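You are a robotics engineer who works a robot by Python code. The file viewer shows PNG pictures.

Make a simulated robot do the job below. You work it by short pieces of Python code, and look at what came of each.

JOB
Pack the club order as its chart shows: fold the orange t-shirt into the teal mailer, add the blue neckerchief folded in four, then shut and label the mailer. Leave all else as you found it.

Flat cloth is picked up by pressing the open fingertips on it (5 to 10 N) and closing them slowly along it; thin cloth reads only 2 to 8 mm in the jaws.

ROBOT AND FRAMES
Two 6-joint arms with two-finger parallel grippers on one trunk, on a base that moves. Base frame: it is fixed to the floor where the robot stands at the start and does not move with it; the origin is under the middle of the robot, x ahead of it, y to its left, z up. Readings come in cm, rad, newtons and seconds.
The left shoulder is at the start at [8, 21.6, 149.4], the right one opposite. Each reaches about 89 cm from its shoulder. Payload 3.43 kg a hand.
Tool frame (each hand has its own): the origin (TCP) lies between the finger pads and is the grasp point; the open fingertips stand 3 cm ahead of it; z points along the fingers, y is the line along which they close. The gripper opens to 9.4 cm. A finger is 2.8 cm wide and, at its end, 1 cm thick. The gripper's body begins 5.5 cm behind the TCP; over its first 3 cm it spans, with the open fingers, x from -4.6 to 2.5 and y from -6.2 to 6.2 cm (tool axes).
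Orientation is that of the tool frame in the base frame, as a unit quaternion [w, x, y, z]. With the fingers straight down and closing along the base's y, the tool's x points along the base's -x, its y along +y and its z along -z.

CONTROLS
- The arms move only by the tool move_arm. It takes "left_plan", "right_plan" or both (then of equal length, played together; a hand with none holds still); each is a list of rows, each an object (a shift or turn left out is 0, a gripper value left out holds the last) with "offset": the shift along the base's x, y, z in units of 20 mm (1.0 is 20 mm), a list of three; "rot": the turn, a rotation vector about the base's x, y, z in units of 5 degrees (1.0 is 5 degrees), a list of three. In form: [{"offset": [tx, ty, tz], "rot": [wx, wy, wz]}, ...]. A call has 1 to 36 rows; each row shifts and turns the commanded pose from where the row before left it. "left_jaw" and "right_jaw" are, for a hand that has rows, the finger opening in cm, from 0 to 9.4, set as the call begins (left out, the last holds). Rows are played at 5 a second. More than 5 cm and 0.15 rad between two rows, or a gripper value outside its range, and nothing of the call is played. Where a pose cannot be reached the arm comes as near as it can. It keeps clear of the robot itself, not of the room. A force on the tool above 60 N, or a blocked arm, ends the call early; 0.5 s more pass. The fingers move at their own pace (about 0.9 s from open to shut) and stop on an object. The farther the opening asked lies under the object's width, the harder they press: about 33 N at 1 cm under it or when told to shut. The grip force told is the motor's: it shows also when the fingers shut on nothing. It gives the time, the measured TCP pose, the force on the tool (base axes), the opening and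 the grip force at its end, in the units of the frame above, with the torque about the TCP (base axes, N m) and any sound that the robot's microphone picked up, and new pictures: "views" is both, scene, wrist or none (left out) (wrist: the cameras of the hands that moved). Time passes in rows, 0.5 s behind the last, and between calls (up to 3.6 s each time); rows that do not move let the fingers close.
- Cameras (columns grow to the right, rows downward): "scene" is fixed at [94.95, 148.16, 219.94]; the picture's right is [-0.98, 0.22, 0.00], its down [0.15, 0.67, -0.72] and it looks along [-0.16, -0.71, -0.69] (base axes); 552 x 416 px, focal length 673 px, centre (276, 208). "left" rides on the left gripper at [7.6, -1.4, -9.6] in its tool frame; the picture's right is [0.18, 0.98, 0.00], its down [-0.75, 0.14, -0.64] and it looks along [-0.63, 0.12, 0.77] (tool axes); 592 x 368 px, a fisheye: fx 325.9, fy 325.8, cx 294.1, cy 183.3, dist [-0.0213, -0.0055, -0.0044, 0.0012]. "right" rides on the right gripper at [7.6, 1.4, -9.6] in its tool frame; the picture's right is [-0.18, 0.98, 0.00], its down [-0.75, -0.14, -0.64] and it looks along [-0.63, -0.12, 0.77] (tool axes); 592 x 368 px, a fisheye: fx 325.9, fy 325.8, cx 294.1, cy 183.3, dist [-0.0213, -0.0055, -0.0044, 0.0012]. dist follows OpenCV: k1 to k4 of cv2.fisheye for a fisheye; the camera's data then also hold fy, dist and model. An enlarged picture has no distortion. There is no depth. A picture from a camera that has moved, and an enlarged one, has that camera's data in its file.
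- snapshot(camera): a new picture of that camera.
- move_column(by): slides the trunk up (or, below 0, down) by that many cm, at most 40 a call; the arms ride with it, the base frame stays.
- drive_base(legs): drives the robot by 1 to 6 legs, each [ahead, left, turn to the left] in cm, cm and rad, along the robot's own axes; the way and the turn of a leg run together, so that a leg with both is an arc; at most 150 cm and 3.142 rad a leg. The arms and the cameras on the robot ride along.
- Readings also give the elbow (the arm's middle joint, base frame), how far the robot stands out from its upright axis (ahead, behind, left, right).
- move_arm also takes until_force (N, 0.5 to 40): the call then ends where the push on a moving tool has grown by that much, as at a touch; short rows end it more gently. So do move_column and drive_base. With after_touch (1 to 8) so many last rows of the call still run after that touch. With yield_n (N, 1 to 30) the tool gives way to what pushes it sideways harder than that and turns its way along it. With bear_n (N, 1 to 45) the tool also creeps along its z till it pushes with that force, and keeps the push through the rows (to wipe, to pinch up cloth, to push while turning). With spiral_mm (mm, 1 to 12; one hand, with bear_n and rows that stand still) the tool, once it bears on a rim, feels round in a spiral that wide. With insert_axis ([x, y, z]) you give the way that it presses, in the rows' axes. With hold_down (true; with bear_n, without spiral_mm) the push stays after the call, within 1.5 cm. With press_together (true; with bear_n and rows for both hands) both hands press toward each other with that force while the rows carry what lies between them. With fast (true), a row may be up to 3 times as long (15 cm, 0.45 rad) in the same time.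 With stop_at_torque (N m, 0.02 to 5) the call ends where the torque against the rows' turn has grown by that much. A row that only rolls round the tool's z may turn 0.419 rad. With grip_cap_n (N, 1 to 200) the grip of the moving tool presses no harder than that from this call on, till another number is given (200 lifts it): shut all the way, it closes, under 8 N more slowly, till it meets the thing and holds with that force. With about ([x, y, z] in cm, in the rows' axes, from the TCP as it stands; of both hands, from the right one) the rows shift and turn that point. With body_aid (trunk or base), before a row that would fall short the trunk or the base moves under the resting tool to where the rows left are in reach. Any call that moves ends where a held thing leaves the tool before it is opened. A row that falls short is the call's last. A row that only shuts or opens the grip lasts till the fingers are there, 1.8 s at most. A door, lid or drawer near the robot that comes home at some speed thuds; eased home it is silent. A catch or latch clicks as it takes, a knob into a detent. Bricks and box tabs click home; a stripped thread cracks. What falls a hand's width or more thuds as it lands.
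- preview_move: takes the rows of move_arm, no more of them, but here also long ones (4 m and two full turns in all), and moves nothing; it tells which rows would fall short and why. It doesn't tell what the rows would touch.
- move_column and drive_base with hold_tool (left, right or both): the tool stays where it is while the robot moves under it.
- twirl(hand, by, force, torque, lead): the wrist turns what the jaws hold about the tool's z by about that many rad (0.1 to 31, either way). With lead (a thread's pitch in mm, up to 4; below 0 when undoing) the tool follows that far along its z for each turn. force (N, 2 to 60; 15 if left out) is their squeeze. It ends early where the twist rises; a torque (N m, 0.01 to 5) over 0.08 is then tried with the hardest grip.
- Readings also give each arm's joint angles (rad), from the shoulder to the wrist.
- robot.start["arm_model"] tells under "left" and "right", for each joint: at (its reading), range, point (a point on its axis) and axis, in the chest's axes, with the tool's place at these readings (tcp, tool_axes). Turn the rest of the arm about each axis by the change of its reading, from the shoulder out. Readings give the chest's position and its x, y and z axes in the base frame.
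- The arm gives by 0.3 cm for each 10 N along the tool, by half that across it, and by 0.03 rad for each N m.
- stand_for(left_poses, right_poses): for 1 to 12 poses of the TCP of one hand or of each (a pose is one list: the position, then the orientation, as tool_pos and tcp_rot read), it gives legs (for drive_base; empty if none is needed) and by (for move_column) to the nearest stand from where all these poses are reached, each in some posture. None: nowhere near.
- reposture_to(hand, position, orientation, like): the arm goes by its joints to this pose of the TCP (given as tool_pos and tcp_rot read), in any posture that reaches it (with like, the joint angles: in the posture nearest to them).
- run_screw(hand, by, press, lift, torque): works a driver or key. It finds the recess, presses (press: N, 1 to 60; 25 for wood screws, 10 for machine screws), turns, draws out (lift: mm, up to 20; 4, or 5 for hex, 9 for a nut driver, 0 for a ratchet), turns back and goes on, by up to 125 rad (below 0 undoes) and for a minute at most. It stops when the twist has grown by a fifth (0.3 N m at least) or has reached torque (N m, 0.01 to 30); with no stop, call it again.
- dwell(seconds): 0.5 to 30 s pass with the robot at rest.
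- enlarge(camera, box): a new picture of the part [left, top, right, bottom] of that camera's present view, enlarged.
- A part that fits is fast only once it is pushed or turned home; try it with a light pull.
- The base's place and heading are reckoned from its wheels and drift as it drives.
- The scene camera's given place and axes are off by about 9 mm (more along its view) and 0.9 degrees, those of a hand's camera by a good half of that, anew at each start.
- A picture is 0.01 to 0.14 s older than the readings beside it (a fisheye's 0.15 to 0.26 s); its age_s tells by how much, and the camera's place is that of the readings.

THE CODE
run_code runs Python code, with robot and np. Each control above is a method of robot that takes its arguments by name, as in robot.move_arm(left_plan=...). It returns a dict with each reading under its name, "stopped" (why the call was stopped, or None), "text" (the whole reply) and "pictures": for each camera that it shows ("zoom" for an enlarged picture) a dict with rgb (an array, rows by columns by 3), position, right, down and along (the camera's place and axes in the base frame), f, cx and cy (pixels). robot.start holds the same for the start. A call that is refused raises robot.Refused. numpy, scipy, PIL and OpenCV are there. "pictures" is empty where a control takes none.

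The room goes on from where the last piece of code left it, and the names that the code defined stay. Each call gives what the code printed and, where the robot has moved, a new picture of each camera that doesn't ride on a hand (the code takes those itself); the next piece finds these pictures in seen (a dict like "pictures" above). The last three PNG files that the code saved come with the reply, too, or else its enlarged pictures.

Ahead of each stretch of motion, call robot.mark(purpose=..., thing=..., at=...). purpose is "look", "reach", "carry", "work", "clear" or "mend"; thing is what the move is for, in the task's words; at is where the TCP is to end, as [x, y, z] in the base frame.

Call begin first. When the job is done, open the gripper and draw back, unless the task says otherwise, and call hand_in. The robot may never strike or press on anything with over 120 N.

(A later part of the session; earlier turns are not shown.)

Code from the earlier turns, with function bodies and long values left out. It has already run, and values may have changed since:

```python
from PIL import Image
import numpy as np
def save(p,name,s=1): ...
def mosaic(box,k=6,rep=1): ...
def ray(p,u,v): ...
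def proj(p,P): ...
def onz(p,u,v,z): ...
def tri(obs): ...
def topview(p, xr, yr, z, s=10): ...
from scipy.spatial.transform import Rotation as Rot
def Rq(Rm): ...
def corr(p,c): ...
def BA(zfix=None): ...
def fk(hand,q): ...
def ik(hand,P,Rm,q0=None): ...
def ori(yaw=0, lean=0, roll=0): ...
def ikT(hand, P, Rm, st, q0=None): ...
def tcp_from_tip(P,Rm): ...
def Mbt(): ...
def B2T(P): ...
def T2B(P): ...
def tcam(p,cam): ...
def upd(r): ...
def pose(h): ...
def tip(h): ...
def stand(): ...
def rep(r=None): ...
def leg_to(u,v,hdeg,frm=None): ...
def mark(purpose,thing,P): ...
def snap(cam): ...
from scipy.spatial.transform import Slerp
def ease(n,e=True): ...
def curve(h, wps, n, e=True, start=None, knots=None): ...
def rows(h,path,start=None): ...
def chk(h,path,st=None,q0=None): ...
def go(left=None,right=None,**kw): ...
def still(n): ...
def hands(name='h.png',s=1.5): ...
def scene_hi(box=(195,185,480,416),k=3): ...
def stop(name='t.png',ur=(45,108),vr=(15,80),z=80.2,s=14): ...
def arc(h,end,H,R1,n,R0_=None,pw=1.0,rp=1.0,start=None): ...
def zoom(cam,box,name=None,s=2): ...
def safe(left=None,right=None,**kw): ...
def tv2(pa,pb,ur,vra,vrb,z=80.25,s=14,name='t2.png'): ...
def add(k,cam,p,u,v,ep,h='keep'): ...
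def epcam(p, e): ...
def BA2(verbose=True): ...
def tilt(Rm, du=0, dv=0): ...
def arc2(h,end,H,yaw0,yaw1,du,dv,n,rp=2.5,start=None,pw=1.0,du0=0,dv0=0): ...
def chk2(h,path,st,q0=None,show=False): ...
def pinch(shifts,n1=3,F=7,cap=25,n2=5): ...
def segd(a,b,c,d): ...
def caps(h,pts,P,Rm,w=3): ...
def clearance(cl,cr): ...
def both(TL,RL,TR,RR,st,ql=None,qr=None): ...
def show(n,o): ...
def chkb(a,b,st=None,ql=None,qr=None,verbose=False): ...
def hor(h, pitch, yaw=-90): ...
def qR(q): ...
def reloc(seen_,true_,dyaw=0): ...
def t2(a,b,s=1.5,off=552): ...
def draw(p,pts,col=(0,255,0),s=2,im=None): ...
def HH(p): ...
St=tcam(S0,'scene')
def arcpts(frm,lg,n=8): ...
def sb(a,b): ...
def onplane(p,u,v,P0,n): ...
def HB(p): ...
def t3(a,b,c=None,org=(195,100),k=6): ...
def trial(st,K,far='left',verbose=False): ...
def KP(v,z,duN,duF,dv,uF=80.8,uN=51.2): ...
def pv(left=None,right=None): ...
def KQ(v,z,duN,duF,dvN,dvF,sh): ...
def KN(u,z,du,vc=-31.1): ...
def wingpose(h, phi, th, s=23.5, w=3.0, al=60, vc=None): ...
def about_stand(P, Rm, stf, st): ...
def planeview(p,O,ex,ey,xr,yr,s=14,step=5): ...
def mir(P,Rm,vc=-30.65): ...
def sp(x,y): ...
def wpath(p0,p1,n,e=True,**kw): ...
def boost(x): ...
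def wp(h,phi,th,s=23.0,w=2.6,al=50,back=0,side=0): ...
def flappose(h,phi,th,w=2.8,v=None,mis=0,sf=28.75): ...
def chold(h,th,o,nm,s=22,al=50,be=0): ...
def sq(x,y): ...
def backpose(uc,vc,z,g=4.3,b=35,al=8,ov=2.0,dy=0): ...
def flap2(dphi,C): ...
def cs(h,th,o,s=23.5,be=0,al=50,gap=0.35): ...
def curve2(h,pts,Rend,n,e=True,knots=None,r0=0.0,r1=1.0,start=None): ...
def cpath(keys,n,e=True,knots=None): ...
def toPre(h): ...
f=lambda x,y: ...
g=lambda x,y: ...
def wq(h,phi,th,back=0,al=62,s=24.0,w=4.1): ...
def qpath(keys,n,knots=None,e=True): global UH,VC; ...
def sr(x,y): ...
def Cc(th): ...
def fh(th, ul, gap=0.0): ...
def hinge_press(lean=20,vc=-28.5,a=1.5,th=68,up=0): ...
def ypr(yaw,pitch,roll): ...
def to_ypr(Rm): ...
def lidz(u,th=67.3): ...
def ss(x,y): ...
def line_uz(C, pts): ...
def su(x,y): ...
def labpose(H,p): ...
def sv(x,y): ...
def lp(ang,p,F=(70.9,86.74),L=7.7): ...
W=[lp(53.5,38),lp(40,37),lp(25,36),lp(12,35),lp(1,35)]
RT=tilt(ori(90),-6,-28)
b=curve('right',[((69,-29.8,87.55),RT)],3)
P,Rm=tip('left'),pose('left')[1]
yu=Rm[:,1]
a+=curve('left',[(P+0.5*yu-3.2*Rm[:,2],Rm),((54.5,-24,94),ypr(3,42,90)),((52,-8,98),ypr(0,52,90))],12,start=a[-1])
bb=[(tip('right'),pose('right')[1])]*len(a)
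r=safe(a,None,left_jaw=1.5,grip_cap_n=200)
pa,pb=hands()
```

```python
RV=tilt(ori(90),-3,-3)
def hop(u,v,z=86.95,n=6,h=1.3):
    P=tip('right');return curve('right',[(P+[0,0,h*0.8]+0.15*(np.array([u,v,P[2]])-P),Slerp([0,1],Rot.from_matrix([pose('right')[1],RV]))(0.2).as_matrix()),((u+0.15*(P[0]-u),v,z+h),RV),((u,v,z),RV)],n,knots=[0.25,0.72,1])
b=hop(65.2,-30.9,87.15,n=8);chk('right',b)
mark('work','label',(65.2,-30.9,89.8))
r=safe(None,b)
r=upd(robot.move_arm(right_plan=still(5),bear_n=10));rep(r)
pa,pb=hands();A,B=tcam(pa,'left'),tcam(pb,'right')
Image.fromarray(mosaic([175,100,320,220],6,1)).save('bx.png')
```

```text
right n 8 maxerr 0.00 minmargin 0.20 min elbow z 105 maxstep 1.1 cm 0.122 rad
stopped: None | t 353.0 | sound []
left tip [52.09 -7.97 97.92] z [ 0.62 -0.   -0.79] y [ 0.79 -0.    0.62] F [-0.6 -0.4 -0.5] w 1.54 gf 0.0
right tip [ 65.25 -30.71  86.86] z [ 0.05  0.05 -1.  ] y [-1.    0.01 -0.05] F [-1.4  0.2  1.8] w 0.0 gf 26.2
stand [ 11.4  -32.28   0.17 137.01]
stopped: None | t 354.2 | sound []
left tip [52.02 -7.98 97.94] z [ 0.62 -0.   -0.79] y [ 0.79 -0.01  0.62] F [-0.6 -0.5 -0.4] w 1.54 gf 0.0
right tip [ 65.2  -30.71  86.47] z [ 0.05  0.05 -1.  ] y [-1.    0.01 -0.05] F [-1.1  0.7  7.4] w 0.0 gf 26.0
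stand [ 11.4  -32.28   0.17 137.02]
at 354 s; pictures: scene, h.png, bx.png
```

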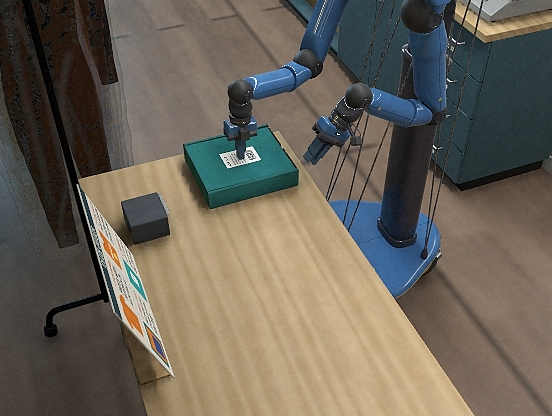

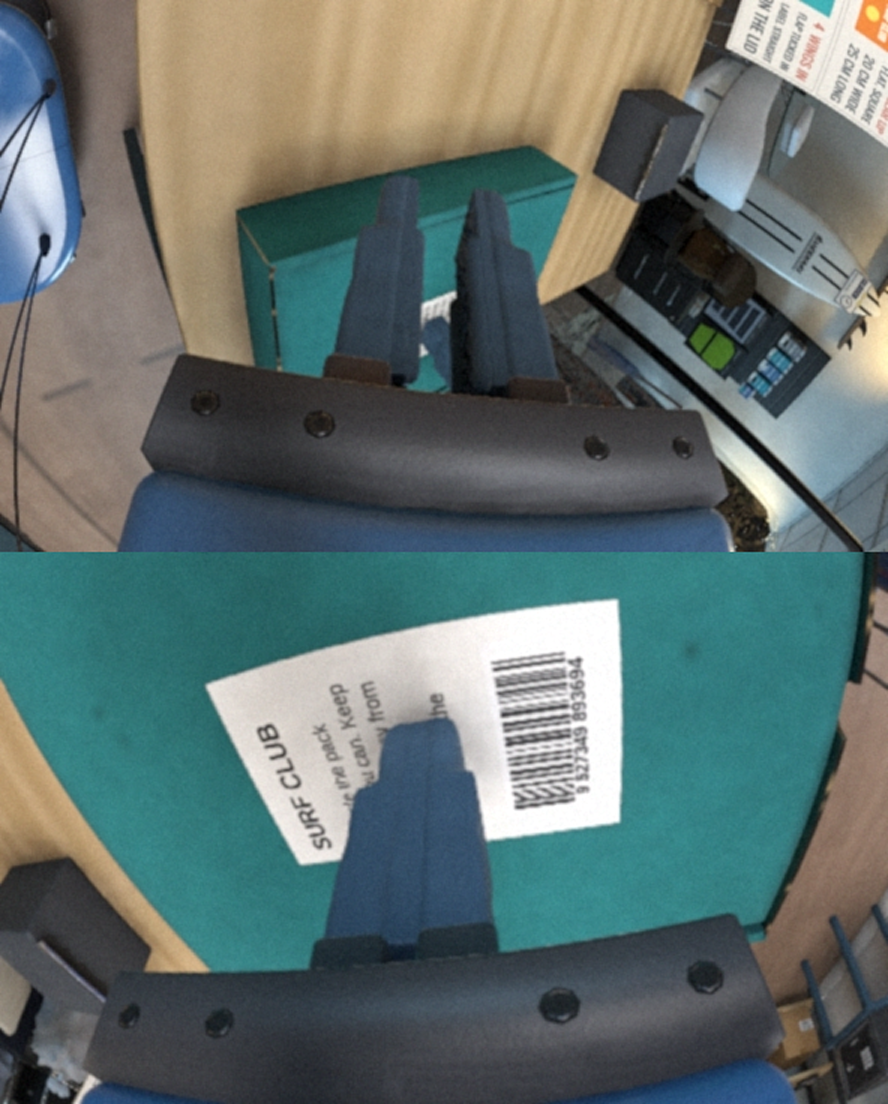

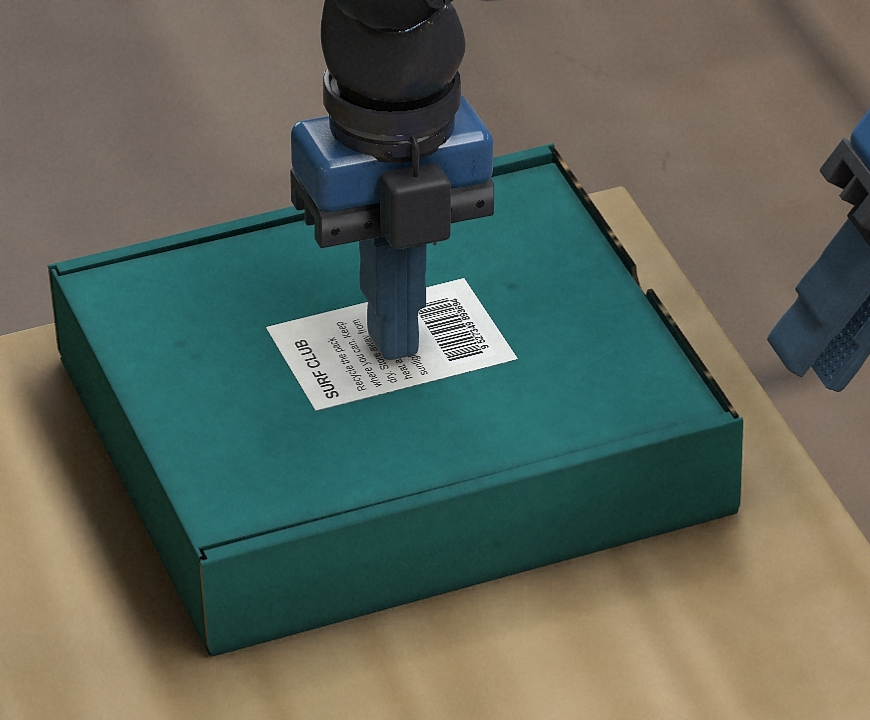

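```python
b=hop(61.3,-30.9,86.85,n=6,h=1.4);chk('right',b)
mark('work','label',(61.3,-30.9,89.4))
r=safe(None,b)
r=upd(robot.move_arm(right_plan=still(5),bear_n=10));rep(r)
pa,pb=hands();A,B=tcam(pa,'left'),tcam(pb,'right')
Image.fromarray(mosaic([175,100,320,220],6,1)).save('bx.png')
```

```text
right n 6 maxerr 0.00 minmargin 0.15 min elbow z 104 maxstep 1.4 cm 0.002 rad
stopped: None | t 355.9 | sound []
left tip [52.1  -7.97 97.92] z [ 0.62 -0.   -0.79] y [ 0.79 -0.    0.62] F [-0.7 -0.2 -0.1] w 1.54 gf 0.1
right tip [ 61.33 -30.92  86.48] z [ 0.05  0.05 -1.  ] y [-1.    0.01 -0.05] F [-2.2  1.3  1.3] w 0.0 gf 26.2
stand [ 11.41 -32.28   0.17 137.01]
stopped: None | t 357.0 | sound []
left tip [52.   -7.99 97.94] z [ 0.62 -0.   -0.79] y [ 0.79 -0.01  0.62] F [-0.7 -0.3 -0.3] w 1.54 gf 0.1
right tip [ 61.33 -30.92  86.41] z [ 0.05  0.05 -1.  ] y [-1.   -0.   -0.05] F [-1.5 -0.1  9.3] w 0.0 gf 25.6
stand [ 11.4  -32.28   0.17 137.01]
at 357 s; pictures: scene, h.png, bx.png
```

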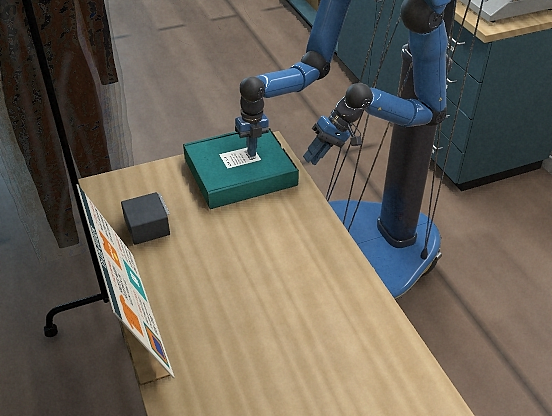

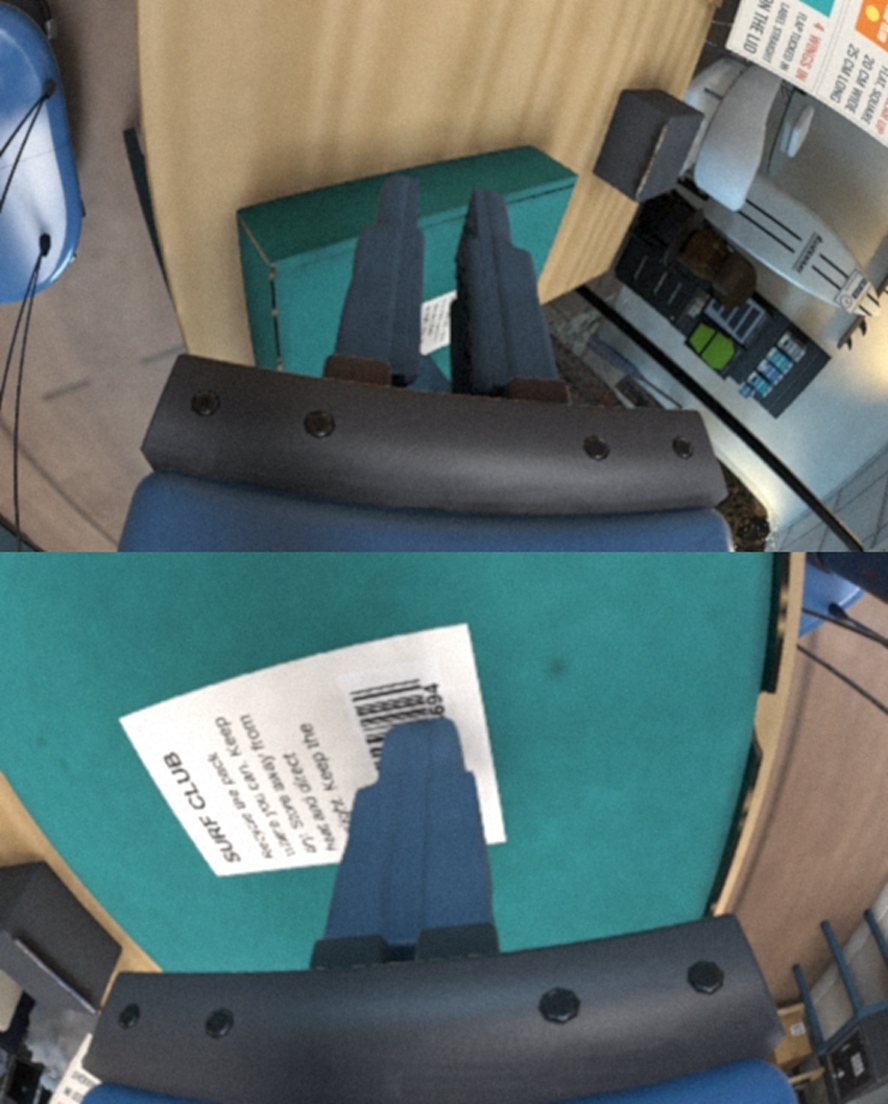

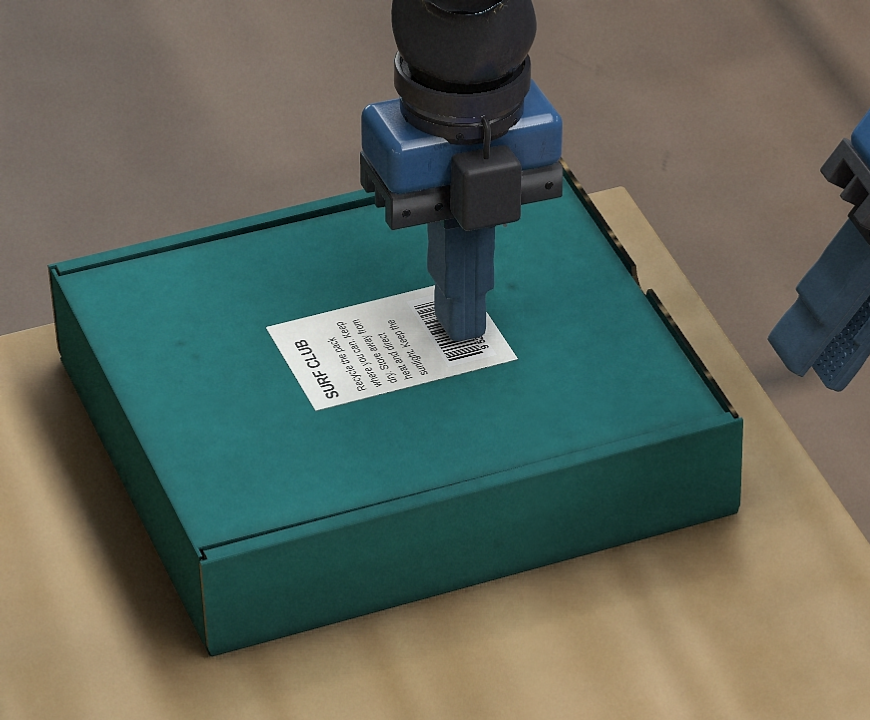

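```python
b=hop(69.1,-30.9,87.0,n=7,h=1.4);chk('right',b)
mark('work','label',(69.1,-30.9,89.5))
r=safe(None,b)
r=upd(robot.move_arm(right_plan=still(5),bear_n=10));rep(r)
# plan the retreat
P=tip('right');ER=((54,-50,99),tilt(ori(90),-35,-5))
b=curve('right',[(P+[-0.3,0,3.5],RV),((63,-38,96),tilt(ori(90),-20,-5)),ER],14)
aa=[(tip('left'),pose('left')[1])]*len(b);chkb(aa,b);print(pv(None,b)[:200])
```

```text
right n 7 maxerr 0.00 minmargin 0.18 min elbow z 104 maxstep 2.6 cm 0.002 rad
stopped: None | t 358.9 | sound []
left tip [52.1  -7.98 97.92] z [ 0.62 -0.   -0.79] y [ 0.79 -0.    0.62] F [-0.4 -0.1 -0.4] w 1.54 gf 0.0
right tip [ 69.12 -30.9   86.55] z [ 0.05  0.05 -1.  ] y [-1.    0.01 -0.05] F [0.6 1.7 0.9] w 0.0 gf 25.6
stand [ 11.4  -32.28   0.17 137.01]
stopped: None | t 360.0 | sound []
left tip [51.97 -7.99 97.95] z [ 0.62 -0.   -0.79] y [ 0.79 -0.01  0.62] F [ 0.4 -0.2 -0.8] w 1.54 gf 0.1
right tip [ 69.11 -30.9   86.52] z [ 0.05  0.05 -1.  ] y [-1.    0.01 -0.05] F [-1.6  0.4 10.6] w 0.0 gf 25.4
stand [ 11.4  -32.28   0.17 137.02]
errL 0.00 errR 0.00 mL 0.03 mR 0.05 clear 21.1 fing body elbz 101
every row is in reach
at 360 s; pictures: scene
```

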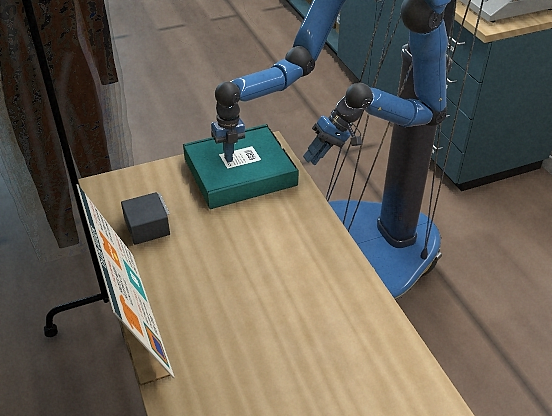

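```python
mark('clear','teal mailer',np.array(ER[0])-3*ER[1][:,2])
P=tip('right')
r=safe(None,curve('right',[(P+[-0.2,0,2.5],RV)],2,e=False))
b=curve('right',[((64,-37,95.5),tilt(ori(90),-18,-5)),ER],11)
aa=[(tip('left'),pose('left')[1])]*len(b)
r=safe(aa,b,left_jaw=9.4,right_jaw=9.4)
pa,pb=hands();A,B=tcam(pa,'left'),tcam(pb,'right')
Image.fromarray(mosaic([112,100,320,250],5,1)).save('bx.png')
Sh=scene_hi((175,110,315,215),6);Image.fromarray(topview(Sh,(46,84),(-48,-14),86.45,20)).save('t.png')
```

```text
stopped: None | t 360.8 | sound []
left tip [52.06 -7.97 97.96] z [ 0.62 -0.   -0.79] y [ 0.79 -0.01  0.62] F [ 0.  -0.5 -0.3] w 1.54 gf 0.0
right tip [ 68.88 -30.86  88.57] z [ 0.05  0.06 -1.  ] y [-1.   -0.   -0.05] F [-1.   0.4 -1.1] w 0.0 gf 26.1
stand [ 11.41 -32.28   0.17 137.01]
stopped: None | t 363.4 | sound []
left tip [52.03 -8.02 97.93] z [ 0.62 -0.   -0.79] y [ 0.79 -0.    0.62] F [-0.5 -0.4 -0.1] w 9.41 gf 0.0
right tip [ 54.   -49.98  99.  ] z [ 0.57  0.08 -0.82] y [-0.82  0.03 -0.57] F [-0.7 -0.2  0.5] w 9.41 gf 0.1
stand [ 11.4  -32.28   0.17 137.01]
at 363 s; pictures: scene, h.png, bx.png, t.png
```

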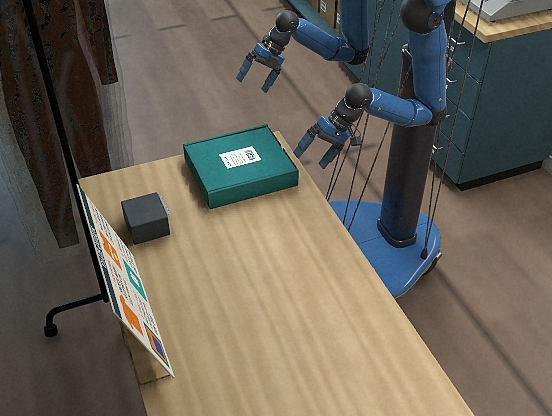

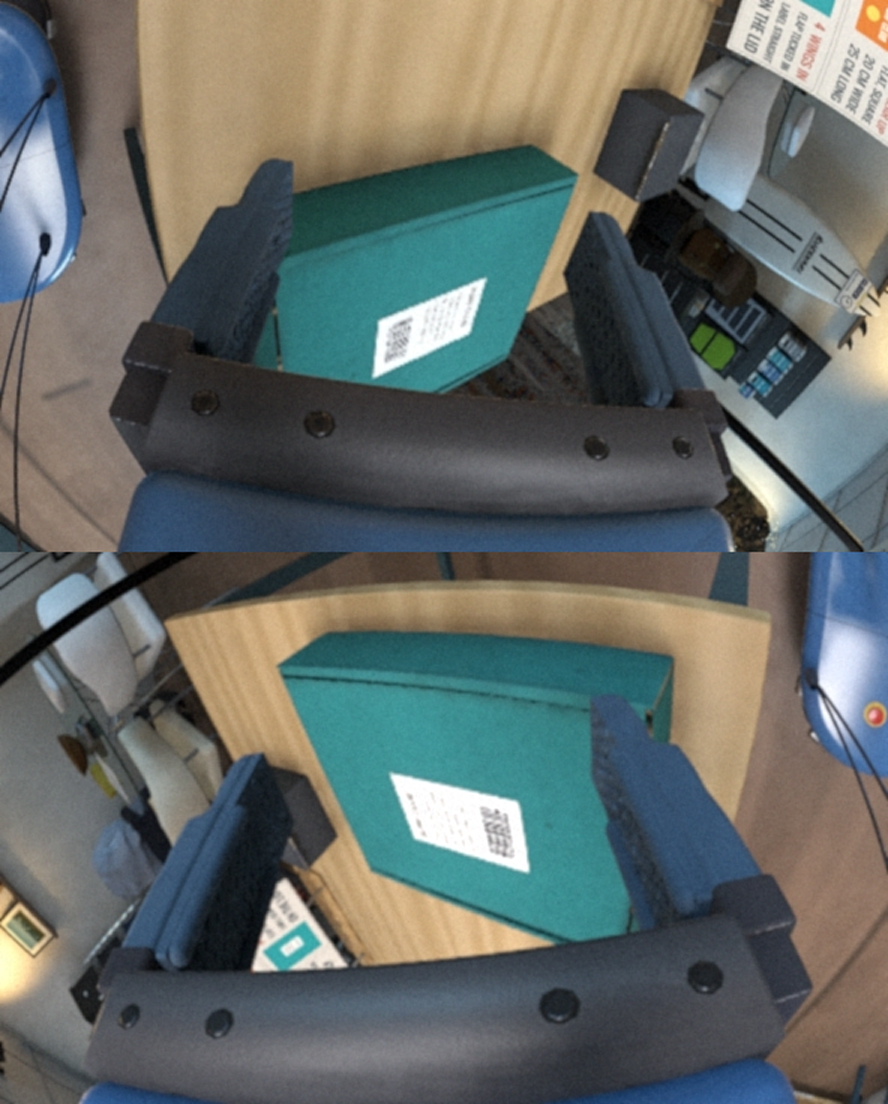

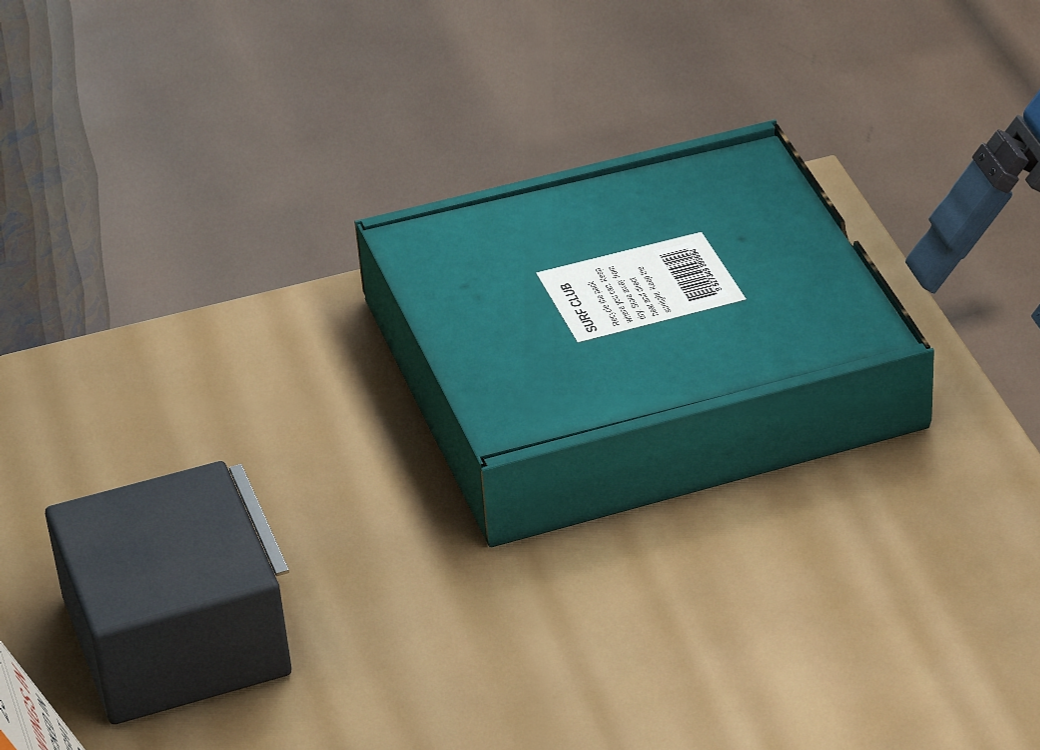

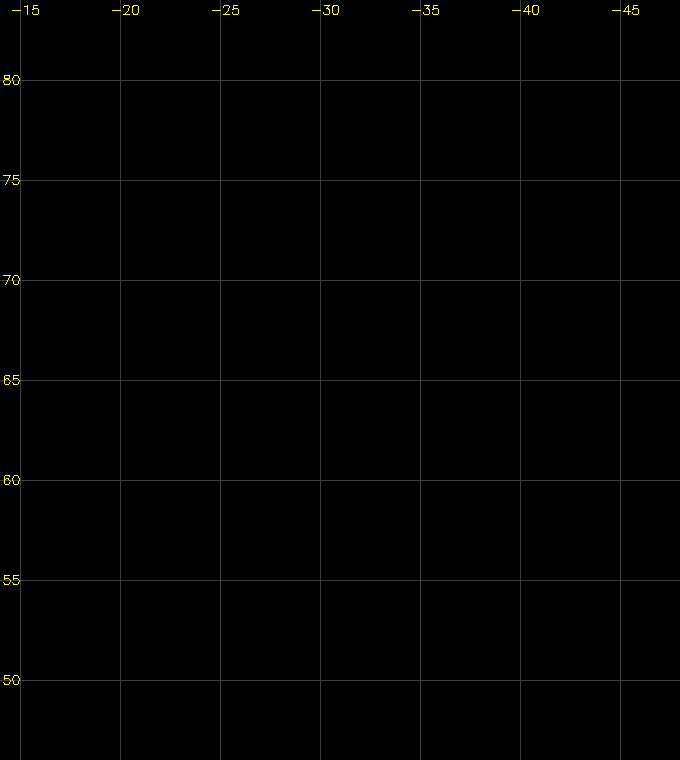

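```python
Lc=[tri([(St,*su(*s_)),(A,*f(*l_)),(B,*g(*r_))]) for s_,l_,r_ in(((577,341),(486,279),(411,839)),((537,272),(470,332),(390,773)),((702,232),(372,377),(519,800)),((746,299),(379,319),(529,872)))]
for c in Lc:print(c[0].round(2),c[1])
Q=np.array([c[0] for c in Lc]);print('centre',Q.mean(0).round(2),'yaw',np.degrees(np.arctan2(Q[0,1]+Q[1,1]-Q[2,1]-Q[3,1],Q[0,0]+Q[1,0]-Q[2,0]-Q[3,0])).round(2))
s0=robot.start['pictures']['scene']['rgb'];s1=snap('scene')['rgb']
Image.fromarray(np.hstack([s0,s1])).save('s.png')
zoom('right',(230,100,400,240),'z1.png',1.4);zoom('scene',(70,180,190,390),'z2.png',1.6)
```

```text
[ 70.9  -27.2   86.49] [0.17 0.21 0.35]
[ 71.04 -34.76  86.31] [0.19 0.13 0.18]
[ 59.52 -35.24  85.89] [0.12 0.08 0.07]
[ 59.42 -27.45  85.98] [0.14 0.11 0.06]
centre [ 65.22 -31.16  86.17] yaw 1.82
at 363 s; pictures: s.png, z1.png, z2.png
```

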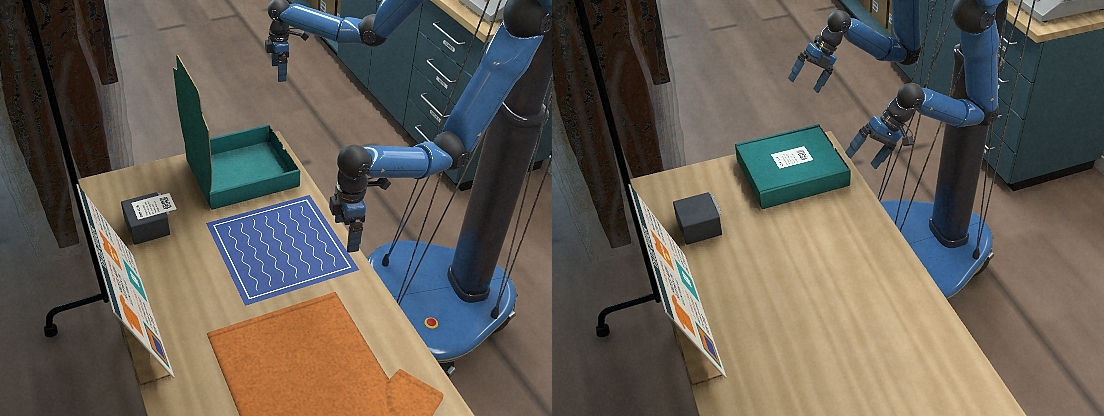

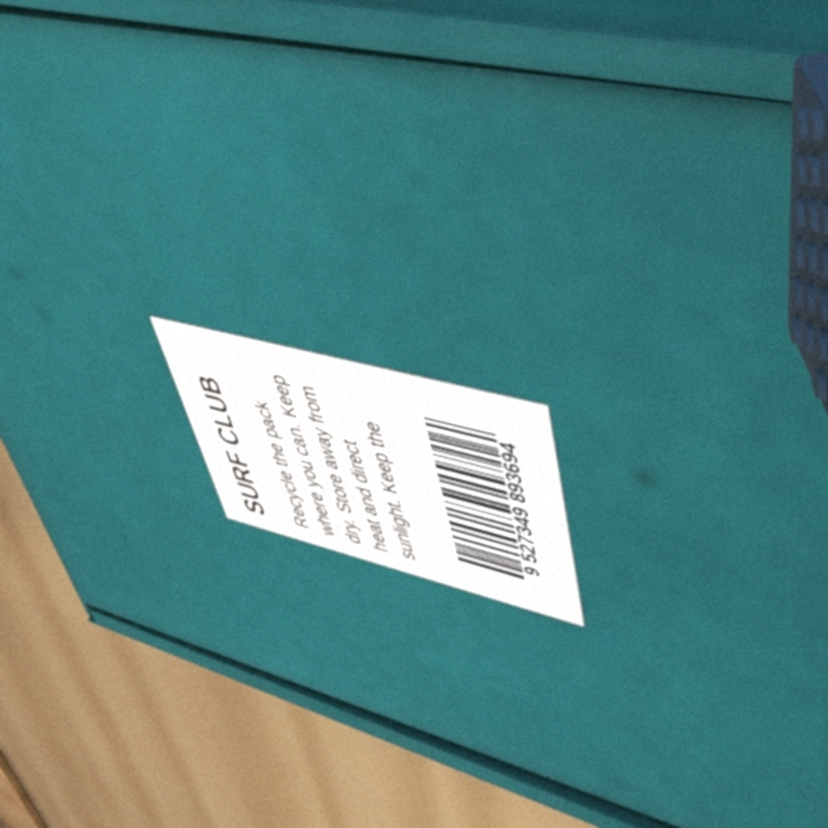

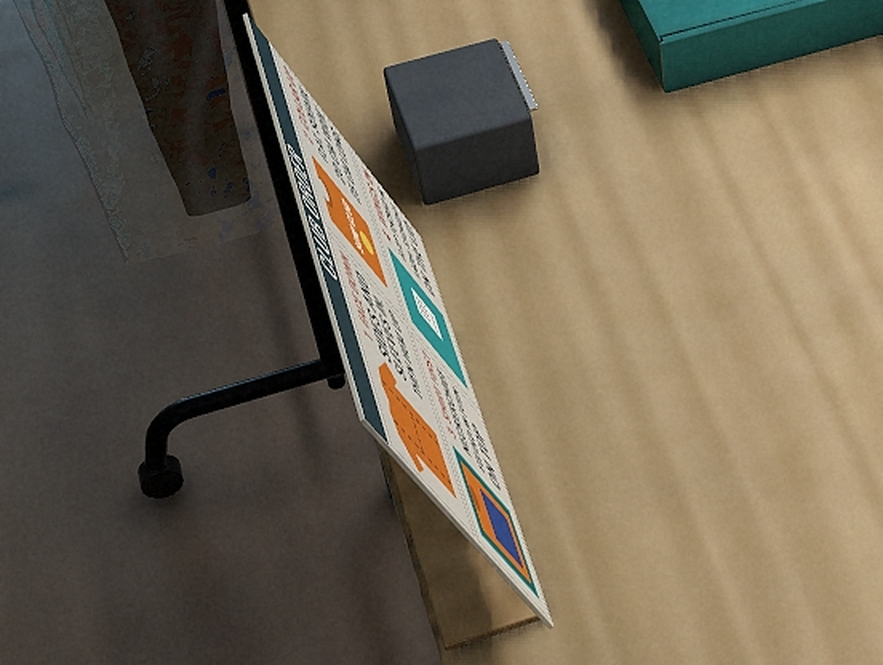

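Request:
hand_in()

```text
Handed in.
```

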